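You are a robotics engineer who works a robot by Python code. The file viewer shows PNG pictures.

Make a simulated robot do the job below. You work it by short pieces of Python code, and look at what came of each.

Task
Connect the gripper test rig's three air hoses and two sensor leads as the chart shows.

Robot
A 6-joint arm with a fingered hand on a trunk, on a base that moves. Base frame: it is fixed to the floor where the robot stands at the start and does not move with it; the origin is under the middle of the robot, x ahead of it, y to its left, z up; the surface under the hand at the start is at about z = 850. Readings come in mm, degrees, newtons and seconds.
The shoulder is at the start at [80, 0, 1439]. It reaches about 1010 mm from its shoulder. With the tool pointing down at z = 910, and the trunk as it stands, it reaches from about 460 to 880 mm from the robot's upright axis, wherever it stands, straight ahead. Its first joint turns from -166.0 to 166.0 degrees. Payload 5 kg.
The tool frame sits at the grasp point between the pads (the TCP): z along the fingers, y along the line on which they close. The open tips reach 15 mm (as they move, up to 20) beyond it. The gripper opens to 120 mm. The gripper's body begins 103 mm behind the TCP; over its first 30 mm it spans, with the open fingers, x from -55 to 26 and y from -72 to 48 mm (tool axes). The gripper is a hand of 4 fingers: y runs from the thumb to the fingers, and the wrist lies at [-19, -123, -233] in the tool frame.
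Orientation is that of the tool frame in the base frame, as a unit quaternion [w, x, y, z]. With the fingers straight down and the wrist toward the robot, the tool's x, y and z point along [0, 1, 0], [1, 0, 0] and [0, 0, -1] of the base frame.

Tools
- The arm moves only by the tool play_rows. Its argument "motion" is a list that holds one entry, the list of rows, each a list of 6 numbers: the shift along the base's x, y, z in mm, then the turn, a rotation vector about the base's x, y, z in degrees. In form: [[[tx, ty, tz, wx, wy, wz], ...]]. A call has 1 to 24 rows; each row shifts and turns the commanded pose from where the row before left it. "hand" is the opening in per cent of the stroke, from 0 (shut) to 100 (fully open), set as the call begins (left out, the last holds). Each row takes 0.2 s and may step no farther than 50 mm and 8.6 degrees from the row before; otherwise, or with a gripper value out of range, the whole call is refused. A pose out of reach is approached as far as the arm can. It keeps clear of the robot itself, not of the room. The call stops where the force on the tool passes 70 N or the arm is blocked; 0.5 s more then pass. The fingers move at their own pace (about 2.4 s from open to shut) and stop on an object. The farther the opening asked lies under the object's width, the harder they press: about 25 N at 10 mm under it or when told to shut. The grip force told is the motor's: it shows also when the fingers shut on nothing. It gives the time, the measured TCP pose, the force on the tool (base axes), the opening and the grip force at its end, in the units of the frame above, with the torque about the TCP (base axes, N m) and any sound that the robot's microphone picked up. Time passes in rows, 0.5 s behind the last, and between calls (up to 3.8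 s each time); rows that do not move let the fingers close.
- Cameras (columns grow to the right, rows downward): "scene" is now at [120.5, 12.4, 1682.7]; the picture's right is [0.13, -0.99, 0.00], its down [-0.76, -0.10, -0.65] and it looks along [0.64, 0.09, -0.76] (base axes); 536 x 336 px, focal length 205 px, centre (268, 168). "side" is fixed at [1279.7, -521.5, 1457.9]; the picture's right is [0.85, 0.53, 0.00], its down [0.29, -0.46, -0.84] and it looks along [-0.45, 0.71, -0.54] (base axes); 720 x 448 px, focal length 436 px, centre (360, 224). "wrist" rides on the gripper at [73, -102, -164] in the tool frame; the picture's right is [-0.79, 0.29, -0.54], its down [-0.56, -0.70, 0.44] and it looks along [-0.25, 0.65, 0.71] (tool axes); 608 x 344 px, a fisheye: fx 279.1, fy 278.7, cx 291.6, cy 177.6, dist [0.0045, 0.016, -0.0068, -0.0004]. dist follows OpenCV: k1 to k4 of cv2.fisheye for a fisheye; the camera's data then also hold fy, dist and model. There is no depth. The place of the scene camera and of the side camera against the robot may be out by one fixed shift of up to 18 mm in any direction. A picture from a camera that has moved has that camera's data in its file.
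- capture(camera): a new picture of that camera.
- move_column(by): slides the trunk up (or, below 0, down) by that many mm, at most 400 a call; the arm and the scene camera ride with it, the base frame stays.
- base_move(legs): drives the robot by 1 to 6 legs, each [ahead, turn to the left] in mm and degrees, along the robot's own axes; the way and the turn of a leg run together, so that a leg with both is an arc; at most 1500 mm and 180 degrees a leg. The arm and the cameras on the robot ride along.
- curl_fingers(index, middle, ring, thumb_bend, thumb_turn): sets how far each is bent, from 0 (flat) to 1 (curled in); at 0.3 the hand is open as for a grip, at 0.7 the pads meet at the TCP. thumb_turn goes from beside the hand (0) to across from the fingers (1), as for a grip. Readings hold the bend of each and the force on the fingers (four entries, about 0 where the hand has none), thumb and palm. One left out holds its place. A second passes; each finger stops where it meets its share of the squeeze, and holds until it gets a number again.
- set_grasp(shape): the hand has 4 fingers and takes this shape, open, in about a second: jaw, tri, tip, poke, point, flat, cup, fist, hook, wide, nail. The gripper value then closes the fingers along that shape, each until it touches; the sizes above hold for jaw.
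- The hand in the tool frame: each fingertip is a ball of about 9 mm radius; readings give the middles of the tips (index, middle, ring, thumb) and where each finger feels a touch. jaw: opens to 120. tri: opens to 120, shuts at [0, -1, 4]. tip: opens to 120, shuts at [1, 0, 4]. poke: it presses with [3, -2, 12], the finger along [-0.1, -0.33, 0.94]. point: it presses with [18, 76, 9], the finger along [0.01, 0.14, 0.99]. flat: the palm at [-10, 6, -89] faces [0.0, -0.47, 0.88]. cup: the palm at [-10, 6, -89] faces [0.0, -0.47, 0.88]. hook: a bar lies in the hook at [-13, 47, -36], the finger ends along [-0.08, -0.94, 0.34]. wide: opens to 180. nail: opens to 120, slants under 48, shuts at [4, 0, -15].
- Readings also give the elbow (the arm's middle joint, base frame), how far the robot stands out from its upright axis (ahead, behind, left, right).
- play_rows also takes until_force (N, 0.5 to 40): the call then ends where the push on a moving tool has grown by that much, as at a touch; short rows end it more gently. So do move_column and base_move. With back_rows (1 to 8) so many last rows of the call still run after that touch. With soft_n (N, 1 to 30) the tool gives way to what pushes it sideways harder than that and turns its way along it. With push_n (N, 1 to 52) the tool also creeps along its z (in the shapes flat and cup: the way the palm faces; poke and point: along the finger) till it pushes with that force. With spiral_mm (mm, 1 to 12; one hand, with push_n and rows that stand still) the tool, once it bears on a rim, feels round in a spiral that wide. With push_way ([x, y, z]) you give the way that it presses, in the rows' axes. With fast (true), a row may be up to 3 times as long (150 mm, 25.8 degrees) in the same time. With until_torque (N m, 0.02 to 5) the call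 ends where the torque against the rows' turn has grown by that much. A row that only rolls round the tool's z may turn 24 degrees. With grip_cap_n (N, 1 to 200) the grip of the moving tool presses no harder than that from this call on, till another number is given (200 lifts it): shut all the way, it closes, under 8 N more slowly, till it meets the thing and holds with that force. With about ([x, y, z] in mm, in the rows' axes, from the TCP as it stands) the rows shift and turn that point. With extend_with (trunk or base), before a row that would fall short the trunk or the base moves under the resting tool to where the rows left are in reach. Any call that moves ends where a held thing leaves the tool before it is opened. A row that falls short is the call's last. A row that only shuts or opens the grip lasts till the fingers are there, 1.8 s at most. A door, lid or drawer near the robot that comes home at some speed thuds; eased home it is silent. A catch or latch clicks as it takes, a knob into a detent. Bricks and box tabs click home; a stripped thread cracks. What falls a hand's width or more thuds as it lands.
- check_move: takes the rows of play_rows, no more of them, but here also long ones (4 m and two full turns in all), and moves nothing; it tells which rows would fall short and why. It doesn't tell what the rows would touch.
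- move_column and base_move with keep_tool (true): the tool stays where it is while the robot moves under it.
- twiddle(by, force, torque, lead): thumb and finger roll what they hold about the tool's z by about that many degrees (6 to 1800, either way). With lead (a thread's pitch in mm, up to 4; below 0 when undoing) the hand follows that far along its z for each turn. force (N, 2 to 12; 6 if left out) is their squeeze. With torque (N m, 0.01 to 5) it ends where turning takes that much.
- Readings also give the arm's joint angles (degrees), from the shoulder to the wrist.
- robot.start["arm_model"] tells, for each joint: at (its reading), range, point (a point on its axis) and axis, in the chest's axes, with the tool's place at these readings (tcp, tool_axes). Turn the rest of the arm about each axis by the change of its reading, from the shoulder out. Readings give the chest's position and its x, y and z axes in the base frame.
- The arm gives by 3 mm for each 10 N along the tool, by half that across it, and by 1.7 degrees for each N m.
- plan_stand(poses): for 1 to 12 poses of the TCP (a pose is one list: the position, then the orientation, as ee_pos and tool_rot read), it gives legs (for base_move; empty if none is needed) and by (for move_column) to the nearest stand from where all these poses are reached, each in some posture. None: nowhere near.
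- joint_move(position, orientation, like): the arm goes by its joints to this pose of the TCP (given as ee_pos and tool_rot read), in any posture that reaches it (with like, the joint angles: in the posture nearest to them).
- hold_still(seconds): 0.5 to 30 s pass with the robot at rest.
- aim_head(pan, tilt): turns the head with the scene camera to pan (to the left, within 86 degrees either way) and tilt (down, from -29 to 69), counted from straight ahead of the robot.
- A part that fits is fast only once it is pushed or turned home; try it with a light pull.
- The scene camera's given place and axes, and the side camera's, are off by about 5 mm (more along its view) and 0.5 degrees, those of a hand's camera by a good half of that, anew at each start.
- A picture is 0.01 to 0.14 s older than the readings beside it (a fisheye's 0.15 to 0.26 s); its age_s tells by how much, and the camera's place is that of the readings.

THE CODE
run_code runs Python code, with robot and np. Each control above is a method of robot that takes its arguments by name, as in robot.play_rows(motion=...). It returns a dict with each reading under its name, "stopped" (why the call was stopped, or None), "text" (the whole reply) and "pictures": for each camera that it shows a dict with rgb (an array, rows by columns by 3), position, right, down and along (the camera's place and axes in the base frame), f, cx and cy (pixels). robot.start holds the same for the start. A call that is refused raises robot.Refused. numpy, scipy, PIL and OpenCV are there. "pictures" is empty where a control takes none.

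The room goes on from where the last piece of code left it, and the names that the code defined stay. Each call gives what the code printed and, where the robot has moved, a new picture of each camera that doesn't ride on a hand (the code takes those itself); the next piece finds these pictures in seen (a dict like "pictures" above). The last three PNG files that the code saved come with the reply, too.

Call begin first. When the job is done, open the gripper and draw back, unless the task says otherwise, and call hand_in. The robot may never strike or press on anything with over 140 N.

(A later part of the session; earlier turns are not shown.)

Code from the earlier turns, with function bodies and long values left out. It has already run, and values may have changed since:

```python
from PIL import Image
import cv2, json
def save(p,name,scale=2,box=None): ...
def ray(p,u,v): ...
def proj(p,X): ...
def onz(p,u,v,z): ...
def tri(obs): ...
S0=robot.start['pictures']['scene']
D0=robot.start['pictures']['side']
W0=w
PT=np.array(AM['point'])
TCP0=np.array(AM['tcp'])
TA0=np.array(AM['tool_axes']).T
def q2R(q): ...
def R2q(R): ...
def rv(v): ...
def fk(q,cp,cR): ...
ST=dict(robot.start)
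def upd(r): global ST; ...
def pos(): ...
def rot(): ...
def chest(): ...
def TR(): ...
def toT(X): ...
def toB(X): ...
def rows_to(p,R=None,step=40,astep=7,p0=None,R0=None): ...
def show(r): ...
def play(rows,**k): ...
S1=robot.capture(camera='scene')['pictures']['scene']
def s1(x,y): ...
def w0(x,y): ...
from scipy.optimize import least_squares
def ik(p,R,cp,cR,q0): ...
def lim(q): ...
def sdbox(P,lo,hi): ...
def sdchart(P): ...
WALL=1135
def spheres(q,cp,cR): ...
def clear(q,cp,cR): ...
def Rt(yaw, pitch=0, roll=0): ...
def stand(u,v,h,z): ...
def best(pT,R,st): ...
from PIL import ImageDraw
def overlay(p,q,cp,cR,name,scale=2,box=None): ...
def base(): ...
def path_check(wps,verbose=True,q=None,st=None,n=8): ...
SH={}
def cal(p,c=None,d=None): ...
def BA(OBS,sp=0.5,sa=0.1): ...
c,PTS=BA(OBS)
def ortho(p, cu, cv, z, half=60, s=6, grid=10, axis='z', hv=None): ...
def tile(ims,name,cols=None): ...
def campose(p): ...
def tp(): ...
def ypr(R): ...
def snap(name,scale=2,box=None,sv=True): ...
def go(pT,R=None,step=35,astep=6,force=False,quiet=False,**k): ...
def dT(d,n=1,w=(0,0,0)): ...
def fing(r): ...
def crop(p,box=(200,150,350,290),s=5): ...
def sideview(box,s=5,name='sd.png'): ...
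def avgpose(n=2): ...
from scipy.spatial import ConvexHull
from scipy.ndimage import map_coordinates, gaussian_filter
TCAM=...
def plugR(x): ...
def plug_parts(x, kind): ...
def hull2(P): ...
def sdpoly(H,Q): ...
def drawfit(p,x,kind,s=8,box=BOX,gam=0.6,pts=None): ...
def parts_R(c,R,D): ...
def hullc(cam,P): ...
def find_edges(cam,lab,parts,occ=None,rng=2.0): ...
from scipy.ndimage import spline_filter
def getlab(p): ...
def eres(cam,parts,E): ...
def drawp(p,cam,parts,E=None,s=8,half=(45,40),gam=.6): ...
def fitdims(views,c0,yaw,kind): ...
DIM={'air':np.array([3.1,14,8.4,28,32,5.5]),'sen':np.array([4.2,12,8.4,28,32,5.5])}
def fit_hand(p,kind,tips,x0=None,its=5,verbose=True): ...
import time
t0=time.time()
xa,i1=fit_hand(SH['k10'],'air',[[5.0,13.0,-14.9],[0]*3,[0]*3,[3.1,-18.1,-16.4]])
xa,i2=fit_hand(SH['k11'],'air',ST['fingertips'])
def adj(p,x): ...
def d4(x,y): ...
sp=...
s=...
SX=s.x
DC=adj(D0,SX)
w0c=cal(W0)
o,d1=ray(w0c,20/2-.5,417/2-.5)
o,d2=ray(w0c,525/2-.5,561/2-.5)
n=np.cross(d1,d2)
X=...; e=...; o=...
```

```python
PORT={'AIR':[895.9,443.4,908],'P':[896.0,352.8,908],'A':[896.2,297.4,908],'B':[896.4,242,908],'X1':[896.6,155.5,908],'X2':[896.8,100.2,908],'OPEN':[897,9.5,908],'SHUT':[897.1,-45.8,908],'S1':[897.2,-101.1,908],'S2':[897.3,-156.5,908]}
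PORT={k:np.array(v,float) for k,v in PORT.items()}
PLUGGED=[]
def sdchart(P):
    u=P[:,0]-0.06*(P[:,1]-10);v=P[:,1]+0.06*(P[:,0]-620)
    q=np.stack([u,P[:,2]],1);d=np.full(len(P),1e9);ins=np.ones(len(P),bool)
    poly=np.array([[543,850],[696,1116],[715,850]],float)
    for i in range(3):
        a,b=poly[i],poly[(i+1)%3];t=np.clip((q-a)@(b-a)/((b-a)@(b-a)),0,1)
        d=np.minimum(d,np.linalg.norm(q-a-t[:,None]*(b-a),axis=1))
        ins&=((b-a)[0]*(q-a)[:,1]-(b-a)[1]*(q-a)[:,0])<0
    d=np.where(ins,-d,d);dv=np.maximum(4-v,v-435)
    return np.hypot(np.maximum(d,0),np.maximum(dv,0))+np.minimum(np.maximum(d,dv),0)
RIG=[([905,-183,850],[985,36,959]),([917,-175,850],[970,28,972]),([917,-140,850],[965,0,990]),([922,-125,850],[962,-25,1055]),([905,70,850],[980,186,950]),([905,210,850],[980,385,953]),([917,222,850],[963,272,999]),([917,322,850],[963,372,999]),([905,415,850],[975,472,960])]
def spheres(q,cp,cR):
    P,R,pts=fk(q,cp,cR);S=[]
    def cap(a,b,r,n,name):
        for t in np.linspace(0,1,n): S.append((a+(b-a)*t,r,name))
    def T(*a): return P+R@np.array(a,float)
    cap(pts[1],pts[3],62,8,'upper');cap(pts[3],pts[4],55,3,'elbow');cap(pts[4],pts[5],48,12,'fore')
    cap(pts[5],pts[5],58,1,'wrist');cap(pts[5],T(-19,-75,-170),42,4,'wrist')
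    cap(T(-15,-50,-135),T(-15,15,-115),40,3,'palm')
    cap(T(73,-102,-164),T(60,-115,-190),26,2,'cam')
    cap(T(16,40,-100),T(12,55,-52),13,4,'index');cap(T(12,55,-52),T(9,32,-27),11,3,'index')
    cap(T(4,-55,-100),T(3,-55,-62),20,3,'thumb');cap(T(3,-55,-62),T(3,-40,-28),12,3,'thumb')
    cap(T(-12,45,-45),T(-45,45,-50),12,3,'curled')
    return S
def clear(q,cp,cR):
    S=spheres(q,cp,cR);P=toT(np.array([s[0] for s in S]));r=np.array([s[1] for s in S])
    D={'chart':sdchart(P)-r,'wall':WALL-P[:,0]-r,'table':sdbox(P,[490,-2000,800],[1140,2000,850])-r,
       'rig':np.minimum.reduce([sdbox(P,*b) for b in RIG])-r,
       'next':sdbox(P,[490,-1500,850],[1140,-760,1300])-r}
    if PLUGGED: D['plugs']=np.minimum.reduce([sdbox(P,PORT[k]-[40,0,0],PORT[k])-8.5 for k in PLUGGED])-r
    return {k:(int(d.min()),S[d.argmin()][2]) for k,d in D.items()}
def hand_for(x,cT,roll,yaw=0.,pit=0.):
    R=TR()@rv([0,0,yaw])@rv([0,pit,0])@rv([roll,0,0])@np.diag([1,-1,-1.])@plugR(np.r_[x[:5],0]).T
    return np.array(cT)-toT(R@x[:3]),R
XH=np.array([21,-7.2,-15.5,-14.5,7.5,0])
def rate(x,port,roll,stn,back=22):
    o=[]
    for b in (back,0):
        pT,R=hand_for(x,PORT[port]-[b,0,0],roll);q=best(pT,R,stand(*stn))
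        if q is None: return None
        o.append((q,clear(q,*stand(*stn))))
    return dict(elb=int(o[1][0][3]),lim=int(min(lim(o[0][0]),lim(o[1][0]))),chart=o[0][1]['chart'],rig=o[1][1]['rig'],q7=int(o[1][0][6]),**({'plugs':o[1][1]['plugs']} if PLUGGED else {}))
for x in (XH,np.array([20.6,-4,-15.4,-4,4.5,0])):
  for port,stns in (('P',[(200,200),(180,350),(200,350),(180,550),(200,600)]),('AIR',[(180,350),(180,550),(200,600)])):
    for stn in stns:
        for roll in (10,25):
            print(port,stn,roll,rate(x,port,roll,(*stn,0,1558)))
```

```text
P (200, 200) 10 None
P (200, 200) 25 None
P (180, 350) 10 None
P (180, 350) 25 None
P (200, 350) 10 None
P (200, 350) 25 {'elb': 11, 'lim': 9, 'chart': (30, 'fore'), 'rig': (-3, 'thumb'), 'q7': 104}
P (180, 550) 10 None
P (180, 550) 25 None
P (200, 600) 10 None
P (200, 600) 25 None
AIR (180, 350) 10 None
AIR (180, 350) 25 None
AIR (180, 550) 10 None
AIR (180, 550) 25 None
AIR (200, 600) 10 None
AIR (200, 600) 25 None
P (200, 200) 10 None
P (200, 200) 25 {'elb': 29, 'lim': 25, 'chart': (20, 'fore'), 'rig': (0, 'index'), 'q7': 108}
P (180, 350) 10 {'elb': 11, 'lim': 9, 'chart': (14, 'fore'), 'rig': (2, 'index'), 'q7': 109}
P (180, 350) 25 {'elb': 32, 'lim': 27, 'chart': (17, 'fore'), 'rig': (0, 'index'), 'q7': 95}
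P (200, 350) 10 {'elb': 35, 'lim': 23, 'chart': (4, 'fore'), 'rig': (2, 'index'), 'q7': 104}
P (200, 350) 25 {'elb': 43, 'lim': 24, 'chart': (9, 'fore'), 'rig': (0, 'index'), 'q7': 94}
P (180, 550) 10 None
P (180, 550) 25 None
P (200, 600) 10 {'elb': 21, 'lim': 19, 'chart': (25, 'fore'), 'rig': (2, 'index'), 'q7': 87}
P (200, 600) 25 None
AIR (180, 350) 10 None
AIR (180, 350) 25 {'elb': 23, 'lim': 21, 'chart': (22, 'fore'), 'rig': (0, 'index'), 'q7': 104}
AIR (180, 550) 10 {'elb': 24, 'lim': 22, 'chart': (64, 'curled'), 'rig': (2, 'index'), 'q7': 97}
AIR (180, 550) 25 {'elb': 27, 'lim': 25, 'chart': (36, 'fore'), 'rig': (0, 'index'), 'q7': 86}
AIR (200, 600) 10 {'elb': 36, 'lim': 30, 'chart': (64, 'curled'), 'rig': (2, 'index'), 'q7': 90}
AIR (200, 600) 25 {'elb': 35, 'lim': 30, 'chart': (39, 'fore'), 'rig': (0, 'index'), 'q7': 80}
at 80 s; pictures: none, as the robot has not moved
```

```python
def best(pT,R,st,q0s=([0,35,0,50,-20,-85,90],[0,35,0,60,0,-80,0],[0,45,0,60,0,-80,160],[0,45,0,60,0,-80,-90])):
    for q0 in q0s:
        q,e=ik(toB(pT),R,*st,q0)
        if e<1:
            for i in (4,6): q[i]=(q[i]+180)%360-180
            if lim(q)>0: return q
    return None
def wristpos(pT,R): return np.array(pT)+toT(R@(TA0.T@(PT[5]-TCP0)))
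def stand_for(x,port,roll,head,dist=738,zs=1558):
    pT,R=hand_for(x,PORT[port],roll);w=wristpos(pT,R);h=np.sqrt(dist**2-(zs-w[2])**2)
    return (w[0]-h*np.cos(np.radians(head))-80,w[1]-h*np.sin(np.radians(head)),0,zs)
XM=np.array([20.8,-5.5,-15.4,-9,5,0])
for port in ('P','A','B','X1','X2'):
    for head in (40,30,0,-25,-35):
        for roll in (5,15,25):
            if head<0 and port[0]=='X': continue
            stn=stand_for(XM,port,roll,head);print(port,head,roll,np.round(stn[:2]),rate(XM,port,roll,stn))
D1=adj(robot.capture(camera='side')['pictures']['side'],SX)
print(base());b=base()
im=Image.fromarray(D1['rgb']).resize((1440,896));d=ImageDraw.Draw(im)
for hu in (100,150):
    pts=[(proj(D1,toB([b[0]+a*hu,b[1]+c*hu,830]))+.5)*2 for a,c in ((1,1),(1,-1),(-1,-1),(-1,1),(1,1))];d.line([tuple(p) for p in pts],fill=(255,255,0))
im.crop((0,200,700,896)).save('sd.png')
print([toT(onz(D1,*uv,850)) for uv in [(85,413),(170,300),(290,147),(469,146),(500,447),(160,433)]])
```

```text
P 40 5 [350.  66.] {'elb': 33, 'lim': 8, 'chart': (15, 'fore'), 'rig': (0, 'thumb'), 'q7': 137}
P 40 15 [342.  19.] {'elb': 33, 'lim': 14, 'chart': (24, 'elbow'), 'rig': (1, 'thumb'), 'q7': 136}
P 40 25 [339. -27.] {'elb': 33, 'lim': 20, 'chart': (28, 'elbow'), 'rig': (3, 'thumb'), 'q7': 135}
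P 30 5 [289. 153.] {'elb': 33, 'lim': 11, 'chart': (8, 'fore'), 'rig': (0, 'thumb'), 'q7': 128}
P 30 15 [281. 107.] {'elb': 33, 'lim': 15, 'chart': (19, 'fore'), 'rig': (1, 'thumb'), 'q7': 127}
P 30 25 [277.  61.] {'elb': 33, 'lim': 20, 'chart': (24, 'fore'), 'rig': (3, 'thumb'), 'q7': 125}
P 0 5 [208. 456.] {'elb': 33, 'lim': 25, 'chart': (8, 'fore'), 'rig': (0, 'thumb'), 'q7': 103}
P 0 15 [198. 414.] {'elb': 33, 'lim': 24, 'chart': (12, 'fore'), 'rig': (1, 'thumb'), 'q7': 99}
P 0 25 [194. 371.] {'elb': 33, 'lim': 24, 'chart': (17, 'fore'), 'rig': (3, 'thumb'), 'q7': 97}
P -25 5 [265. 712.] {'elb': 33, 'lim': 31, 'chart': (52, 'fore'), 'rig': (0, 'thumb'), 'q7': 82}
P -25 15 [256. 674.] {'elb': 33, 'lim': 31, 'chart': (31, 'fore'), 'rig': (1, 'thumb'), 'q7': 77}
P -25 25 [252. 633.] {'elb': 33, 'lim': 30, 'chart': (21, 'fore'), 'rig': (3, 'thumb'), 'q7': 73}
P -35 5 [317. 803.] {'elb': 33, 'lim': 31, 'chart': (66, 'curled'), 'rig': (0, 'thumb'), 'q7': 74}
P -35 15 [309. 767.] {'elb': 33, 'lim': 31, 'chart': (48, 'fore'), 'rig': (1, 'thumb'), 'q7': 68}
P -35 25 [306. 727.] {'elb': 33, 'lim': 31, 'chart': (32, 'fore'), 'rig': (3, 'thumb'), 'q7': 64}
A 40 5 [350.  11.] {'elb': 33, 'lim': 8, 'chart': (15, 'elbow'), 'rig': (-4, 'thumb'), 'q7': 137}
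A 40 15 [342. -37.] {'elb': 33, 'lim': 14, 'chart': (24, 'elbow'), 'rig': (0, 'thumb'), 'q7': 136}
A 40 25 [339. -83.] {'elb': 33, 'lim': 20, 'chart': (28, 'elbow'), 'rig': (3, 'index'), 'q7': 135}
A 30 5 [289.  97.] {'elb': 33, 'lim': 11, 'chart': (9, 'fore'), 'rig': (-4, 'thumb'), 'q7': 128}
A 30 15 [281.  51.] {'elb': 33, 'lim': 15, 'chart': (19, 'fore'), 'rig': (0, 'thumb'), 'q7': 127}
A 30 25 [277.   6.] {'elb': 33, 'lim': 20, 'chart': (25, 'fore'), 'rig': (3, 'index'), 'q7': 125}
A 0 5 [208. 400.] {'elb': 33, 'lim': 25, 'chart': (2, 'fore'), 'rig': (-3, 'thumb'), 'q7': 103}
A 0 15 [198. 359.] {'elb': 33, 'lim': 24, 'chart': (12, 'fore'), 'rig': (0, 'thumb'), 'q7': 99}
A 0 25 [194. 316.] {'elb': 33, 'lim': 24, 'chart': (18, 'fore'), 'rig': (3, 'index'), 'q7': 97}
A -25 5 [265. 656.] {'elb': 33, 'lim': 31, 'chart': (16, 'fore'), 'rig': (-4, 'thumb'), 'q7': 82}
A -25 15 [256. 619.] {'elb': 33, 'lim': 31, 'chart': (16, 'fore'), 'rig': (0, 'thumb'), 'q7': 77}
A -25 25 [252. 578.] {'elb': 33, 'lim': 30, 'chart': (21, 'fore'), 'rig': (3, 'index'), 'q7': 73}
A -35 5 [318. 748.] {'elb': 33, 'lim': 31, 'chart': (34, 'fore'), 'rig': (-4, 'thumb'), 'q7': 74}
A -35 15 [310. 712.] {'elb': 33, 'lim': 31, 'chart': (24, 'fore'), 'rig': (0, 'thumb'), 'q7': 68}
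A -35 25 [306. 671.] {'elb': 33, 'lim': 31, 'chart': (25, 'fore'), 'rig': (3, 'index'), 'q7': 64}
B 40 5 [350. -45.] {'elb': 33, 'lim': 8, 'chart': (15, 'elbow'), 'rig': (-4, 'thumb'), 'q7': 137}
B 40 15 [343. -92.] {'elb': 33, 'lim': 14, 'chart': (23, 'elbow'), 'rig': (0, 'thumb'), 'q7': 136}
B 40 25 [ 339. -138.] {'elb': 33, 'lim': 20, 'chart': (28, 'elbow'), 'rig': (3, 'thumb'), 'q7': 135}
B 30 5 [289.  42.] {'elb': 33, 'lim': 11, 'chart': (10, 'fore'), 'rig': (-4, 'thumb'), 'q7': 128}
B 30 15 [281.  -4.] {'elb': 33, 'lim': 15, 'chart': (21, 'fore'), 'rig': (0, 'thumb'), 'q7': 127}
B 30 25 [277. -50.] {'elb': 33, 'lim': 20, 'chart': (26, 'fore'), 'rig': (3, 'thumb'), 'q7': 125}
B 0 5 [208. 345.] {'elb': 33, 'lim': 25, 'chart': (2, 'fore'), 'rig': (-4, 'thumb'), 'q7': 103}
B 0 15 [199. 304.] {'elb': 33, 'lim': 24, 'chart': (13, 'fore'), 'rig': (0, 'thumb'), 'q7': 99}
B 0 25 [194. 260.] {'elb': 33, 'lim': 24, 'chart': (19, 'fore'), 'rig': (3, 'thumb'), 'q7': 97}
B -25 5 [265. 601.] {'elb': 33, 'lim': 31, 'chart': (6, 'fore'), 'rig': (-4, 'thumb'), 'q7': 82}
B -25 15 [256. 564.] {'elb': 33, 'lim': 31, 'chart': (16, 'fore'), 'rig': (0, 'thumb'), 'q7': 77}
B -25 25 [252. 522.] {'elb': 33, 'lim': 30, 'chart': (22, 'fore'), 'rig': (3, 'thumb'), 'q7': 73}
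B -35 5 [318. 692.] {'elb': 33, 'lim': 31, 'chart': (12, 'fore'), 'rig': (-4, 'thumb'), 'q7': 74}
B -35 15 [310. 657.] {'elb': 33, 'lim': 31, 'chart': (20, 'fore'), 'rig': (0, 'thumb'), 'q7': 68}
B -35 25 [306. 616.] {'elb': 33, 'lim': 31, 'chart': (26, 'fore'), 'rig': (3, 'thumb'), 'q7': 64}
X1 40 5 [ 350. -131.] {'elb': 33, 'lim': 8, 'chart': (15, 'elbow'), 'rig': (-2, 'thumb'), 'q7': 137}
X1 40 15 [ 343. -179.] {'elb': 33, 'lim': 14, 'chart': (23, 'elbow'), 'rig': (3, 'thumb'), 'q7': 136}
X1 40 25 [ 339. -225.] {'elb': 33, 'lim': 20, 'chart': (28, 'elbow'), 'rig': (3, 'index'), 'q7': 135}
X1 30 5 [290. -45.] {'elb': 33, 'lim': 11, 'chart': (12, 'fore'), 'rig': (-2, 'thumb'), 'q7': 128}
X1 30 15 [281. -91.] {'elb': 33, 'lim': 15, 'chart': (22, 'fore'), 'rig': (3, 'thumb'), 'q7': 127}
X1 30 25 [ 277. -136.] {'elb': 33, 'lim': 20, 'chart': (27, 'fore'), 'rig': (3, 'index'), 'q7': 125}
X1 0 5 [208. 258.] {'elb': 33, 'lim': 25, 'chart': (4, 'fore'), 'rig': (-2, 'thumb'), 'q7': 103}
X1 0 15 [199. 217.] {'elb': 33, 'lim': 24, 'chart': (14, 'fore'), 'rig': (3, 'thumb'), 'q7': 99}
X1 0 25 [194. 174.] {'elb': 33, 'lim': 24, 'chart': (20, 'fore'), 'rig': (3, 'index'), 'q7': 97}
X2 40 5 [ 350. -186.] {'elb': 33, 'lim': 8, 'chart': (15, 'elbow'), 'rig': (-3, 'thumb'), 'q7': 137}
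X2 40 15 [ 343. -234.] {'elb': 33, 'lim': 14, 'chart': (24, 'elbow'), 'rig': (2, 'thumb'), 'q7': 136}
X2 40 25 [ 339. -280.] {'elb': 33, 'lim': 20, 'chart': (33, 'elbow'), 'rig': (1, 'index'), 'q7': 135}
X2 30 5 [ 290. -100.] {'elb': 33, 'lim': 11, 'chart': (12, 'fore'), 'rig': (-3, 'thumb'), 'q7': 128}
X2 30 15 [ 281. -146.] {'elb': 33, 'lim': 15, 'chart': (22, 'fore'), 'rig': (2, 'thumb'), 'q7': 127}
X2 30 25 [ 277. -191.] {'elb': 33, 'lim': 20, 'chart': (27, 'fore'), 'rig': (1, 'index'), 'q7': 125}
X2 0 5 [209. 203.] {'elb': 33, 'lim': 25, 'chart': (5, 'fore'), 'rig': (-3, 'thumb'), 'q7': 103}
X2 0 15 [199. 162.] {'elb': 33, 'lim': 24, 'chart': (15, 'fore'), 'rig': (2, 'thumb'), 'q7': 99}
X2 0 25 [194. 119.] {'elb': 33, 'lim': 24, 'chart': (20, 'fore'), 'rig': (1, 'index'), 'q7': 97}
[200.91  -2.58   0.  ]
[array([ 488.78, -636.96,  850.  ]), array([ 484.03, -376.26,  850.  ]), array([486.76, 440.69, 850.  ]), array([1125.09,  551.74,  850.  ]), array([1124.69, -586.41,  850.  ]), array([ 623.33, -648.21,  850.  ])]
at 80 s; pictures: sd.png
```

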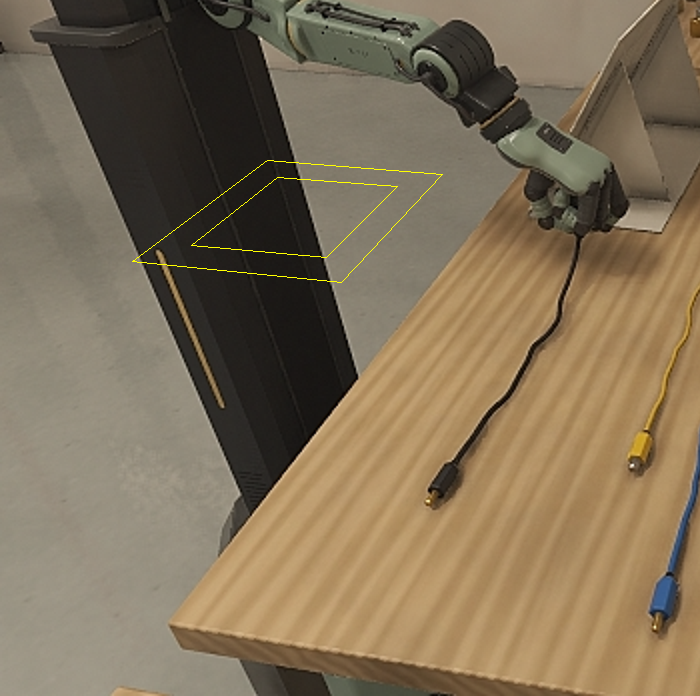

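```python
for uv in [(150+203/3,180+218/3),(150+152/3,180+206/3)]: print('leg foot',toT(onz(S1,*uv,0)))
path_check([([690,-200,1000],Rt(88)),([760,-250,1150],Rt(70,0,-5)),([810,-200,1320],Rt(60,0,-20))])
go([690,-200,1000],Rt(88),step=20)
go([760,-250,1150],Rt(70,0,-5),step=20)
p=snap('k12',sv=False);fing(ST)
x,i1=fit_hand(p,'air',ST['fingertips'],XH)
tile([i1],'t.png')
```

```text
leg foot [506.93 524.43   0.  ]
leg foot [506.4  676.06   0.  ]
  wp [ 690 -200 1000] q [37, -2, 0, 113, 20, -80, -33] lim 34.4 err 0.0 {'chart': (59, 'index'), 'wall': (376, 'index'), 'table': (61, 'thumb'), 'rig': (167, 'index'), 'next': (486, 'wrist')}
  wp [ 760 -250 1150] q [33, 13, 0, 120, 9, -92, -9] lim 23.4 err 0.0 {'chart': (59, 'index'), 'wall': (310, 'index'), 'table': (61, 'thumb'), 'rig': (167, 'index'), 'next': (441, 'curled')}
  wp [ 810 -200 1320] q [18, 24, 0, 133, -10, -100, 5] lim 14.1 err 0.0 {'chart': (59, 'index'), 'wall': (276, 'index'), 'table': (61, 'thumb'), 'rig': (167, 'index'), 'next': (441, 'curled')}
stop: None | T [ 692.79 -198.97 1000.6 ] F [ 0.1 -0.8  0.2] tq [0.03 0.01 0.  ] w 8.8 8.1 q [36.2, -1.6, 0.0, 112.6, 19.8, -79.8, -31.9] t 82.5
   > touch: [[5.7, 6.3, -11.8], -, -, [5.1, -11.7, -12.6]]
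   > joints allow a turn about the tool's z of: [110.0, -70.0]
stop: None | T [ 757.77 -252.72 1150.6 ] F [-0.62 -0.72 -1.3 ] tq [-0.03 -0.02 -0.01] w 5.2 25.0 q [33.0, 12.7, 0.0, 120.4, 9.0, -91.7, -9.8] t 85.2
   > touch: [[1.3, 4.5, -8.2], -, -, [1.9, -10.3, -8.9]]
   > joints allow a turn about the tool's z of: [80.0, -70.0]
k12 T [ 758.16 -252.73 1150.14] ypr [70.36  0.06 -5.24]
   tips [[5.7, 11.1, -14.1], [-10.5, -3.2, -68.5], [-33.4, -4.0, -76.9], [4.4, -16.1, -16.1]] ff [21.3, 0.0, 0.0, 0.0, 23.4, 0.0] bend [0.74, 1.0, 1.0, 0.48, 1.0]
  fit 76.3 [ 22.1   -5.26 -11.76  -4.2    4.96   2.68]
  fit 76.0 [ 21.95  -4.8  -11.05  -3.72   4.2    3.23]
  fit 70.1 [ 21.92  -4.89 -11.44  -5.59   5.57  -7.3 ]
  tip [ 36.01  -6.28 -12.97] yaw0 -2.7 sd [0.34 0.86 1.33 0.95 1.39 1.11]
at 86 s; pictures: scene, side, t.png
```

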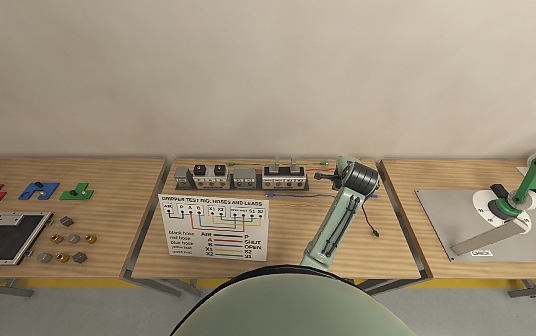

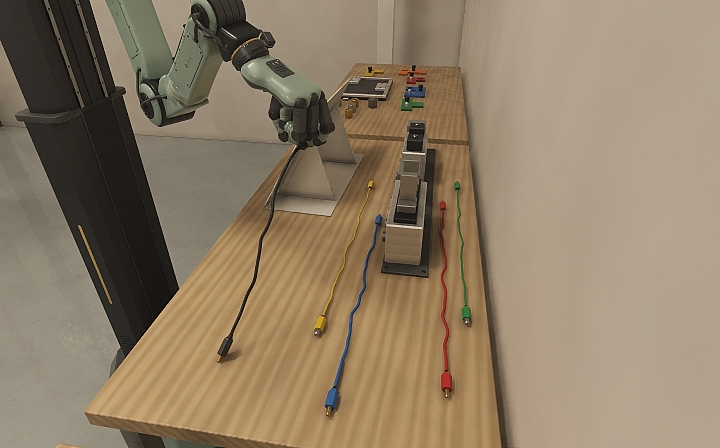

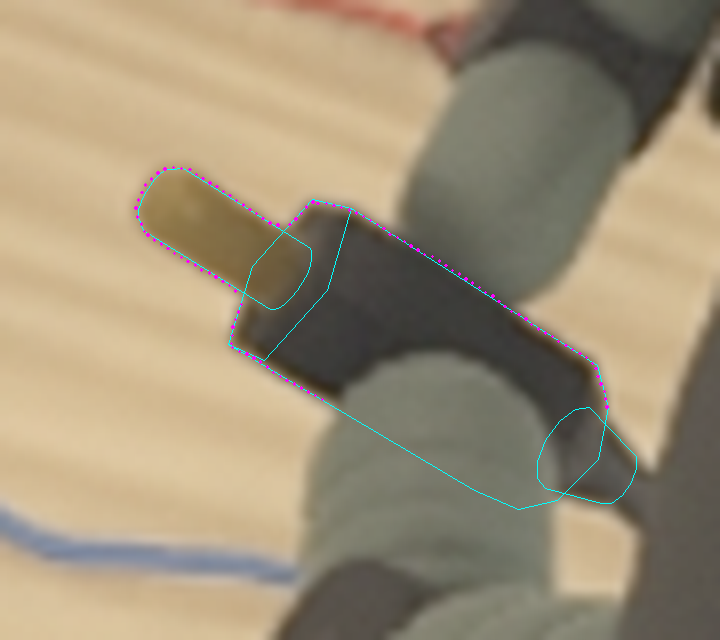

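```python
r=play(dT([-10,10,-40],2),grip_cap_n=10);show(r);fing(r)
go([690,-190,1000],Rt(85),step=20)
r=go([670,-130,880],Rt(88),step=20);fing(r)
p=snap('k13',sv=False)
tile([crop(p,(200,160,350,300))],'t.png')
```

```text
stop: None | T [ 748.77 -241.53 1110.3 ] F [ 0.67  0.05 -0.1 ] tq [ 0.02 -0.03 -0.04] w 5.6 11.2 q [32.6, 7.8, 0.0, 119.1, 8.8, -85.5, -10.5] t 86.9
   > touch: [[3.8, 5.0, -9.0], -, -, [2.2, -10.3, -9.5]]
   > joints allow a turn about the tool's z of: [90.0, -80.0]
   tips [[5.7, 11.1, -14.1], [-11.9, -1.7, -70.0], [-33.4, -4.0, -76.9], [4.2, -16.8, -14.9]] ff [13.6, 0.0, 0.0, 0.2, 13.3, 0.0] bend [0.74, 1.0, 1.0, 0.48, 1.0]
stop: None | T [ 691.01 -188.38 1000.1 ] F [ 0.52  0.22 -1.1 ] tq [ 0.02  0.01 -0.02] w 6.9 10.1 q [34.2, -3.2, 0.0, 114.3, 17.4, -78.2, -27.5] t 89.2
   > touch: [[3.7, 5.5, -8.6], -, -, [2.9, -9.6, -11.0]]
   > joints allow a turn about the tool's z of: [110.0, -70.0]
stop: None | T [ 672.23 -129.72  879.7 ] F [0.64 1.03 0.4 ] tq [ 0.   -0.02  0.02] w 6.8 10.1 q [28.0, -10.4, 0.0, 101.0, 18.3, -58.1, -31.1] t 91.3
   > touch: [[1.4, 4.9, -9.1], -, -, [2.7, -10.8, -11.3]]
   > joints allow a turn about the tool's z of: [140.0, -130.0]
   tips [[5.7, 11.1, -14.1], [-11.9, -1.7, -70.0], [-33.4, -4.0, -76.9], [3.9, -16.5, -15.9]] ff [10.6, 0.1, 0.1, 0.0, 9.9, 0.0] bend [0.74, 1.0, 1.0, 0.48, 1.0]
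k13 T [ 670.62 -129.51  881.15] ypr [87.99 -0.36  0.09]
at 92 s; pictures: scene, side, t.png
```

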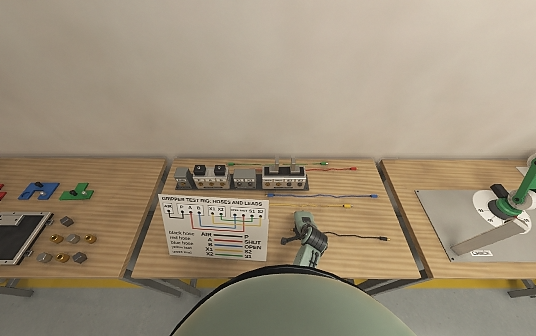

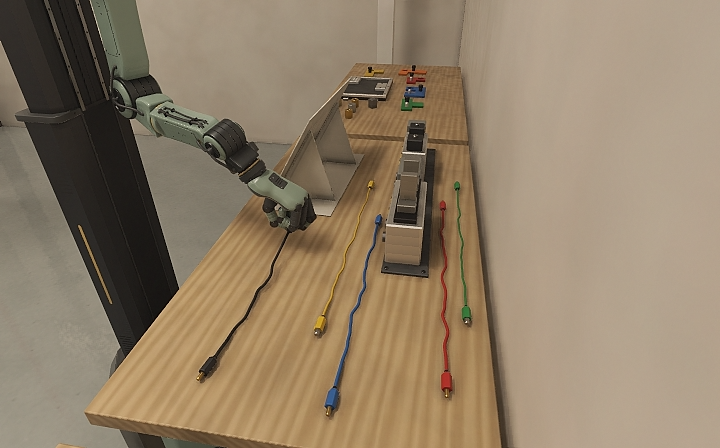

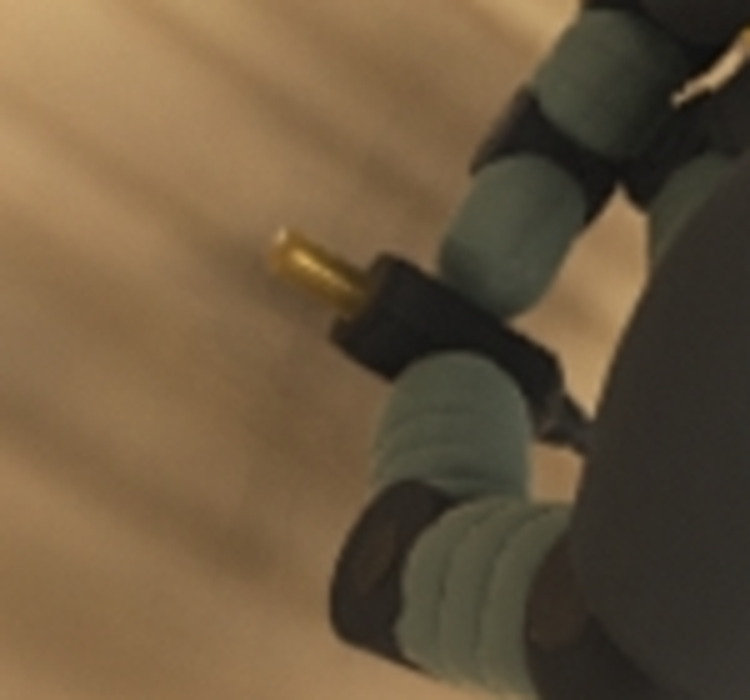

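```python
def touch(r):
    return [l for l in r['text'].split('\n') if l.startswith('touch')]
def brief(r): print(r['time_s'],'w',r['grip_width'],r['finger_force'],'I',r['fingertips'][0],'T',r['fingertips'][3],touch(r),r['finger forces'][0],r['finger forces'][4],r['stopped'])
go([670,-110,862],Rt(88),step=10,quiet=True)
ims=[]
for cap in (10,16,25):
    r=play([[0]*6]*5,hand=0,grip_cap_n=cap);brief(r)
    for i in range(2):
        r=upd(robot.hold_still(seconds=5));brief(r)
    ims.append(drawfit(snap('tmp',sv=False),None,'air',s=6))
tile(ims,'t.png')
```

```text
93.8 w 6.8 9.9 I [5.7, 11.1, -14.1] T [3.9, -16.5, -15.9] ['touch: [[3.0, 5.1, -8.4], -, -, [2.7, -9.9, -11.4]]'] 10.4 9.7 None
98.8 w 6.8 10.0 I [5.7, 11.1, -14.1] T [3.9, -16.5, -15.9] ['touch: [[2.3, 5.0, -8.8], -, -, [2.9, -10.7, -11.4]]'] 10.4 9.8 None
103.8 w 6.8 9.9 I [5.7, 11.1, -14.1] T [3.9, -16.5, -15.9] ['touch: [[1.6, 5.3, -8.6], -, -, [3.4, -10.0, -11.2]]'] 10.4 9.8 None
tmp T [ 670.46 -111.44  860.07] ypr [88.28  0.16 -0.22]
105.4 w 6.3 15.6 I [5.5, 10.7, -13.7] T [3.9, -16.5, -15.9] ['touch: [[1.3, 5.0, -7.3], -, -, [1.8, -9.8, -9.1]]'] 15.1 15.4 None
110.4 w 6.2 16.6 I [5.5, 10.7, -13.7] T [3.9, -16.5, -15.9] ['touch: [[1.8, 5.0, -8.2], -, -, [2.0, -10.0, -9.7]]'] 14.8 15.5 None
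115.4 w 6.2 15.5 I [5.5, 10.7, -13.7] T [3.9, -16.5, -15.9] ['touch: [[1.0, 5.6, -8.7], -, -, [2.4, -10.1, -9.0]]'] 14.8 15.4 None
tmp T [ 670.5  -111.35  860.08] ypr [88.28  0.16 -0.23]
117.0 w 4.7 24.7 I [5.5, 10.7, -13.7] T [3.1, -16.3, -16.0] ['touch: [[2.1, 4.8, -8.6], -, -, [2.3, -10.3, -8.6]]'] 23.9 24.0 None
122.0 w 5.0 25.1 I [5.5, 10.7, -13.7] T [3.1, -16.3, -16.0] ['touch: [[0.5, 4.8, -7.9], -, -, [0.9, -10.3, -8.8]]'] 24.9 24.0 None
127.0 w 5.0 24.7 I [5.5, 10.7, -13.7] T [3.1, -16.3, -16.0] ['touch: [[0.8, 4.8, -8.2], -, -, [1.0, -10.1, -9.6]]'] 24.8 24.0 None
tmp T [ 670.49 -111.34  860.06] ypr [88.28  0.15 -0.22]
at 128 s; pictures: scene, side, t.png
```

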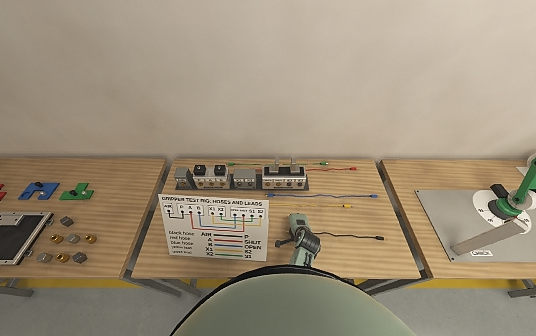

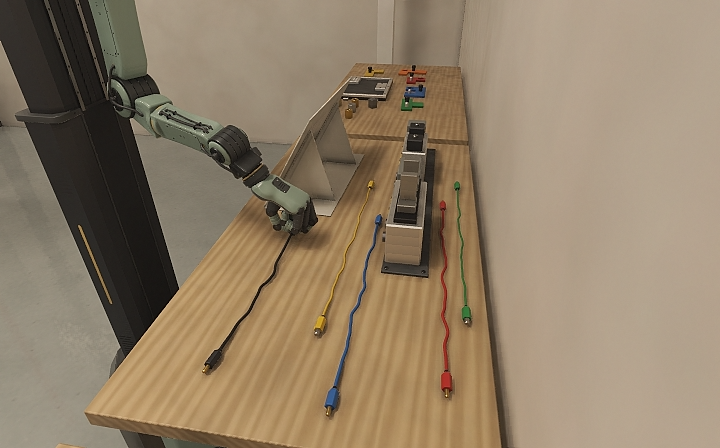

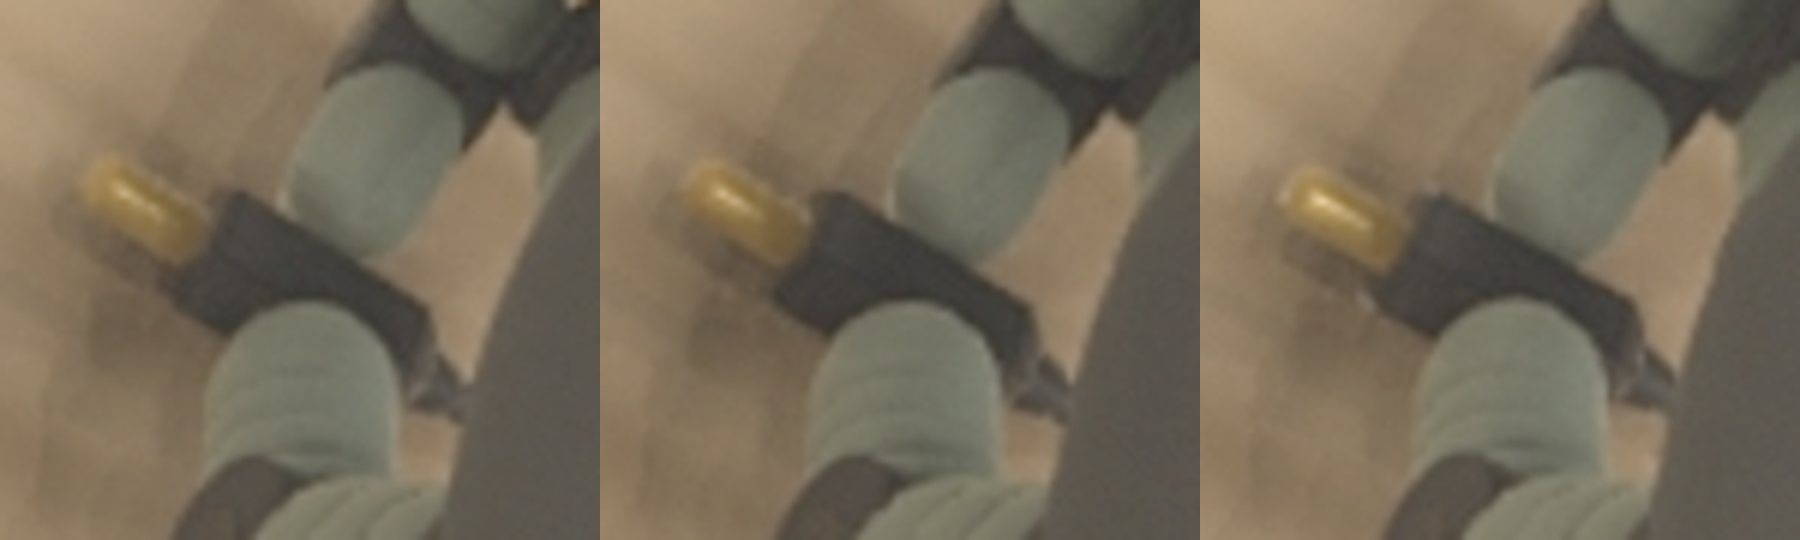

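```python
r=play([[0]*6]*2,hand=0,grip_cap_n=18);brief(r)
for wp,R in [([690,-200,980],Rt(88)),([740,-270,1100],Rt(80)),([780,-290,1200],Rt(75,0,-10)),([800,-270,1300],Rt(70,0,-20))]:
    r=go(wp,R,step=18,quiet=True);brief(r)
p=snap('k14',sv=False)
x,i1=fit_hand(p,'air',ST['fingertips'],[22,-5,-11.5,-4,5,0])
tile([i1],'t.png')
```

```text
128.4 w 5.1 18.2 I [5.5, 10.7, -13.7] T [4.7, -16.2, -15.6] ['touch: [[1.7, 5.1, -8.0], -, -, [1.9, -10.1, -10.0]]'] 20.7 19.9 None
130.6 w 4.6 17.6 I [8.5, 9.3, -14.5] T [3.4, -17.1, -14.8] ['touch: [[6.5, 5.5, -7.6], -, -, [6.6, -9.6, -10.5]]'] 18.4 17.1 None
132.8 w 4.8 17.4 I [8.5, 9.3, -14.5] T [4.5, -15.8, -15.7] ['touch: [[9.3, 5.7, -8.1], -, -, [6.7, -9.3, -11.5]]'] 19.3 17.9 None
134.7 w 4.8 17.7 I [8.5, 9.3, -14.5] T [4.5, -15.8, -15.7] ['touch: [[8.9, 4.7, -7.8], -, -, [5.7, -9.7, -11.9]]'] 19.2 18.0 None
136.4 w 5.3 18.3 I [8.2, 11.1, -14.2] T [6.3, -16.6, -15.2] ['touch: [[9.0, 5.6, -7.8], -, -, [5.1, -9.3, -9.7]]'] 19.4 19.7 None
k14 T [ 798.07 -269.42 1302.32] ypr [ 69.81   0.02 -19.74]
  fit 78.3 [23.44 -3.95 -9.79 -2.48  6.75  3.41]
  fit 78.0 [ 23.57  -4.33 -10.38  -2.75   7.21   2.96]
  fit 70.0 [ 23.17  -3.06  -8.67  -2.13   5.06 -10.67]
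  tip [ 37.33  -4.55 -11.44] yaw0 -3.8 sd [0.31 0.82 1.25 0.9  1.3  1.15]
at 137 s; pictures: scene, side, t.png
```

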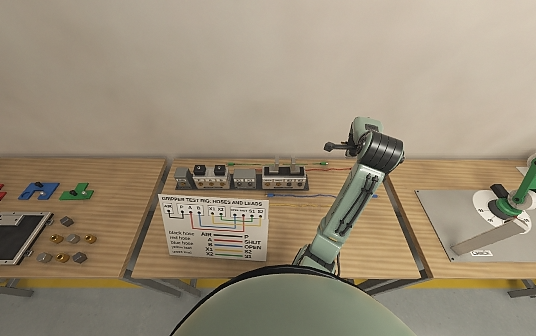

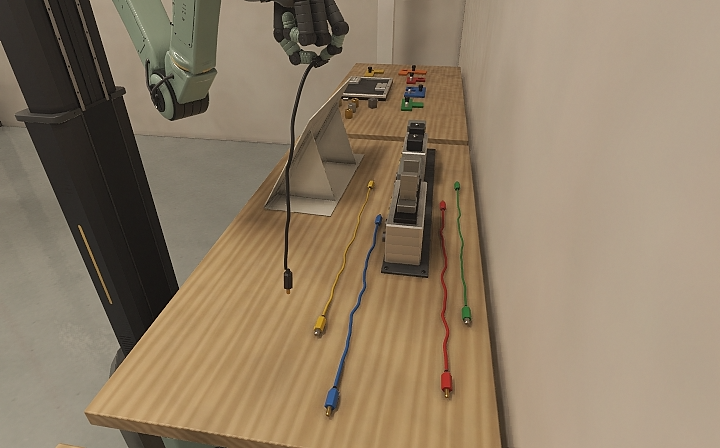

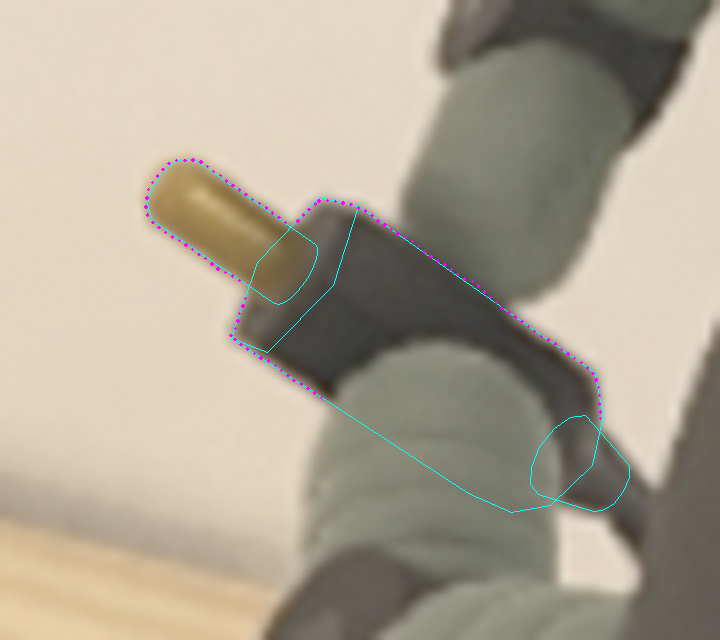

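```python
r=go([820,-240,1325],Rt(80,0,-22),step=12);brief(r)
r=upd(robot.base_move(legs=[[-65,0]],keep_tool=True));show(r);brief(r);print(base())
r=upd(robot.base_move(legs=[[0,90]],keep_tool=True));show(r);brief(r);print(base(),r['stands out'],clear(np.array(r['joint angles']),*chest()))
r=upd(robot.aim_head(pan=-75,tilt=50))
```

```text
stop: None | T [ 821.09 -239.12 1323.5 ] F [-0.16 -0.91 -0.1 ] tq [ 0.06 -0.   -0.01] w 4.9 17.5 q [33.1, 26.2, 0.0, 126.6, 20.0, -95.3, -10.5] t 143.0
   > touch: [[9.2, 5.1, -9.0], -, -, [6.5, -10.4, -10.1]]
   > joints allow a turn about the tool's z of: [80.0, -60.0]
143.0 w 4.9 17.5 I [8.2, 11.1, -14.2] T [6.4, -15.7, -16.1] ['touch: [[9.2, 5.1, -9.0], -, -, [6.5, -10.4, -10.1]]'] 18.8 18.3 None
stop: None | T [ 822.96 -240.11 1324.7 ] F [ 1.05 -0.33  0.  ] tq [ 0.05 -0.01  0.01] w 4.9 18.0 q [28.7, 31.2, 0.0, 115.9, 16.2, -89.2, -10.1] t 145.5
   > touch: [[8.7, 5.0, -7.9], -, -, [5.3, -9.6, -9.8]]
145.5 w 4.9 18.0 I [8.2, 11.1, -14.2] T [7.5, -16.4, -15.6] ['touch: [[8.7, 5.0, -7.9], -, -, [5.3, -9.6, -9.8]]'] 18.8 18.4 None
[134.95  -3.73  -0.3 ]
stop: None | T [ 823.49 -238.82 1322.  ] F [-0.02 -0.32 -0.6 ] tq [ 0.04 -0.02 -0.01] w 4.7 18.4 q [122.0, 42.2, 0.0, 92.6, 19.6, -78.0, -16.0] t 158.7
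   > touch: [[2.2, 4.6, -7.0], -, -, [4.0, -10.1, -11.4]]
158.7 w 4.7 18.4 I [5.8, 10.7, -13.3] T [4.1, -16.0, -15.9] ['touch: [[2.2, 4.6, -7.0], -, -, [4.0, -10.1, -11.4]]'] 19.9 18.6 None
[137.35  -1.58  90.  ] [296.0, 296.0, 338.0, 735.0] {'chart': (274, 'elbow'), 'wall': (263, 'index'), 'table': (378, 'upper'), 'rig': (317, 'thumb'), 'next': (471, 'curled')}
at 161 s; pictures: scene, side
```

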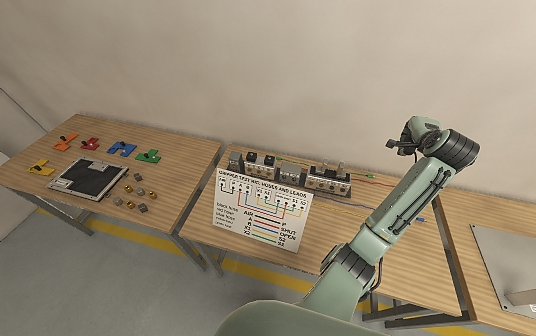

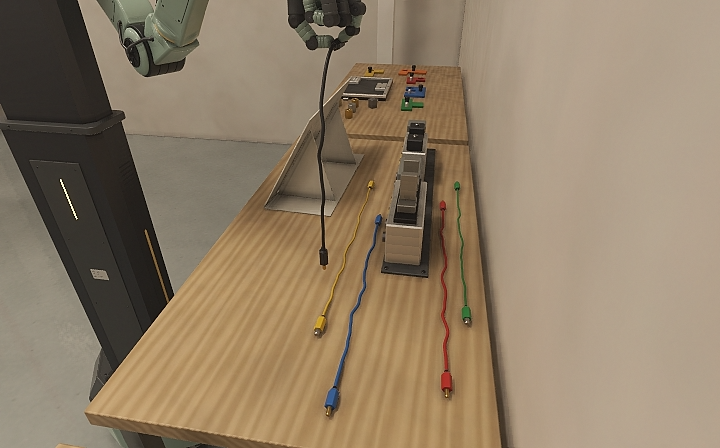

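```python
r=upd(robot.base_move(legs=[[350,0]]));show(r);brief(r);print(base())
r=upd(robot.base_move(legs=[[400,0]]));show(r);brief(r);print(base())
XK=np.array([23,-4.2,-10,-3,6.5,0])
for port in ('P','AIR'):
  for stn in [(170,750,0,1400),(170,750,0,1330),(200,750,0,1400),(200,800,0,1330),(230,850,0,1330)]:
    for roll in (-10,0,8):
        print(port,stn,roll,rate(XK,port,roll,stn))
sideview((260,20,480,260),4)
```

```text
stop: None | T [ 823.47  111.02 1322.9 ] F [ 0.35 -0.47 -0.1 ] tq [0.03 0.02 0.04] w 4.7 18.4 q [122.0, 42.2, 0.0, 92.6, 19.5, -78.0, -16.0] t 164.7
   > touch: [[2.4, 4.5, -6.8], -, -, [4.2, -9.4, -10.6]]
164.7 w 4.7 18.4 I [6.2, 11.1, -14.6] T [4.1, -16.0, -15.9] ['touch: [[2.4, 4.5, -6.8], -, -, [4.2, -9.4, -10.6]]'] 20.0 18.9 None
[137.49 347.87  89.9 ]
stop: None | T [ 823.53  513.32 1322.8 ] F [ 0.42 -0.82 -1.3 ] tq [ 0.02 -0.04 -0.01] w 4.6 17.8 q [122.0, 42.1, 0.0, 92.6, 19.5, -78.0, -16.0] t 167.7
   > touch: [[2.7, 5.0, -6.7], -, -, [4.6, -10.0, -12.2]]
167.7 w 4.6 17.8 I [6.2, 11.1, -14.6] T [6.3, -15.9, -15.2] ['touch: [[2.7, 5.0, -6.7], -, -, [4.6, -10.0, -12.2]]'] 19.2 17.5 None
[136.28 748.42  90.1 ]
P (170, 750, 0, 1400) -10 {'elb': 32, 'lim': 30, 'chart': (70, 'curled'), 'rig': (0, 'thumb'), 'q7': 78}
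P (170, 750, 0, 1400) 0 {'elb': 29, 'lim': 27, 'chart': (52, 'fore'), 'rig': (2, 'thumb'), 'q7': 72}
P (170, 750, 0, 1400) 8 {'elb': 17, 'lim': 15, 'chart': (33, 'fore'), 'rig': (3, 'index'), 'q7': 71}
P (170, 750, 0, 1330) -10 {'elb': 48, 'lim': 25, 'chart': (70, 'curled'), 'rig': (0, 'thumb'), 'q7': 68}
P (170, 750, 0, 1330) 0 {'elb': 44, 'lim': 22, 'chart': (51, 'fore'), 'rig': (2, 'thumb'), 'q7': 64}
P (170, 750, 0, 1330) 8 {'elb': 39, 'lim': 20, 'chart': (26, 'fore'), 'rig': (3, 'index'), 'q7': 62}
P (200, 750, 0, 1400) -10 {'elb': 48, 'lim': 30, 'chart': (70, 'curled'), 'rig': (0, 'thumb'), 'q7': 72}
P (200, 750, 0, 1400) 0 {'elb': 46, 'lim': 27, 'chart': (53, 'fore'), 'rig': (2, 'thumb'), 'q7': 66}
P (200, 750, 0, 1400) 8 {'elb': 42, 'lim': 25, 'chart': (31, 'fore'), 'rig': (3, 'index'), 'q7': 63}
P (200, 800, 0, 1330) -10 {'elb': 51, 'lim': 27, 'chart': (70, 'curled'), 'rig': (0, 'thumb'), 'q7': 63}
P (200, 800, 0, 1330) 0 {'elb': 47, 'lim': 24, 'chart': (60, 'fore'), 'rig': (2, 'thumb'), 'q7': 59}
P (200, 800, 0, 1330) 8 {'elb': 41, 'lim': 22, 'chart': (37, 'fore'), 'rig': (3, 'index'), 'q7': 57}
P (230, 850, 0, 1330) -10 {'elb': 53, 'lim': 30, 'chart': (70, 'curled'), 'rig': (0, 'thumb'), 'q7': 59}
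P (230, 850, 0, 1330) 0 {'elb': 47, 'lim': 27, 'chart': (69, 'fore'), 'rig': (2, 'thumb'), 'q7': 56}
P (230, 850, 0, 1330) 8 {'elb': 39, 'lim': 25, 'chart': (46, 'fore'), 'rig': (3, 'index'), 'q7': 54}
AIR (170, 750, 0, 1400) -10 {'elb': 48, 'lim': 23, 'chart': (65, 'curled'), 'rig': (8, 'index'), 'q7': 77}
AIR (170, 750, 0, 1400) 0 {'elb': 48, 'lim': 21, 'chart': (65, 'curled'), 'rig': (5, 'index'), 'q7': 72}
AIR (170, 750, 0, 1400) 8 {'elb': 46, 'lim': 19, 'chart': (65, 'curled'), 'rig': (3, 'index'), 'q7': 69}
AIR (170, 750, 0, 1330) -10 {'elb': 59, 'lim': 16, 'chart': (65, 'curled'), 'rig': (8, 'index'), 'q7': 69}
AIR (170, 750, 0, 1330) 0 {'elb': 58, 'lim': 13, 'chart': (65, 'curled'), 'rig': (5, 'index'), 'q7': 66}
AIR (170, 750, 0, 1330) 8 {'elb': 56, 'lim': 11, 'chart': (65, 'curled'), 'rig': (3, 'index'), 'q7': 64}
AIR (200, 750, 0, 1400) -10 {'elb': 59, 'lim': 21, 'chart': (65, 'curled'), 'rig': (8, 'index'), 'q7': 73}
AIR (200, 750, 0, 1400) 0 {'elb': 59, 'lim': 18, 'chart': (65, 'curled'), 'rig': (5, 'index'), 'q7': 68}
AIR (200, 750, 0, 1400) 8 {'elb': 58, 'lim': 16, 'chart': (65, 'curled'), 'rig': (3, 'index'), 'q7': 66}
AIR (200, 800, 0, 1330) -10 {'elb': 64, 'lim': 18, 'chart': (65, 'curled'), 'rig': (8, 'index'), 'q7': 64}
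AIR (200, 800, 0, 1330) 0 {'elb': 62, 'lim': 14, 'chart': (65, 'curled'), 'rig': (5, 'index'), 'q7': 60}
AIR (200, 800, 0, 1330) 8 {'elb': 59, 'lim': 12, 'chart': (65, 'curled'), 'rig': (3, 'index'), 'q7': 59}
AIR (230, 850, 0, 1330) -10 {'elb': 67, 'lim': 21, 'chart': (65, 'curled'), 'rig': (8, 'index'), 'q7': 59}
AIR (230, 850, 0, 1330) 0 {'elb': 65, 'lim': 17, 'chart': (65, 'curled'), 'rig': (5, 'index'), 'q7': 56}
AIR (230, 850, 0, 1330) 8 {'elb': 61, 'lim': 14, 'chart': (65, 'curled'), 'rig': (3, 'index'), 'q7': 54}
at 168 s; pictures: scene, side, sd.png
```

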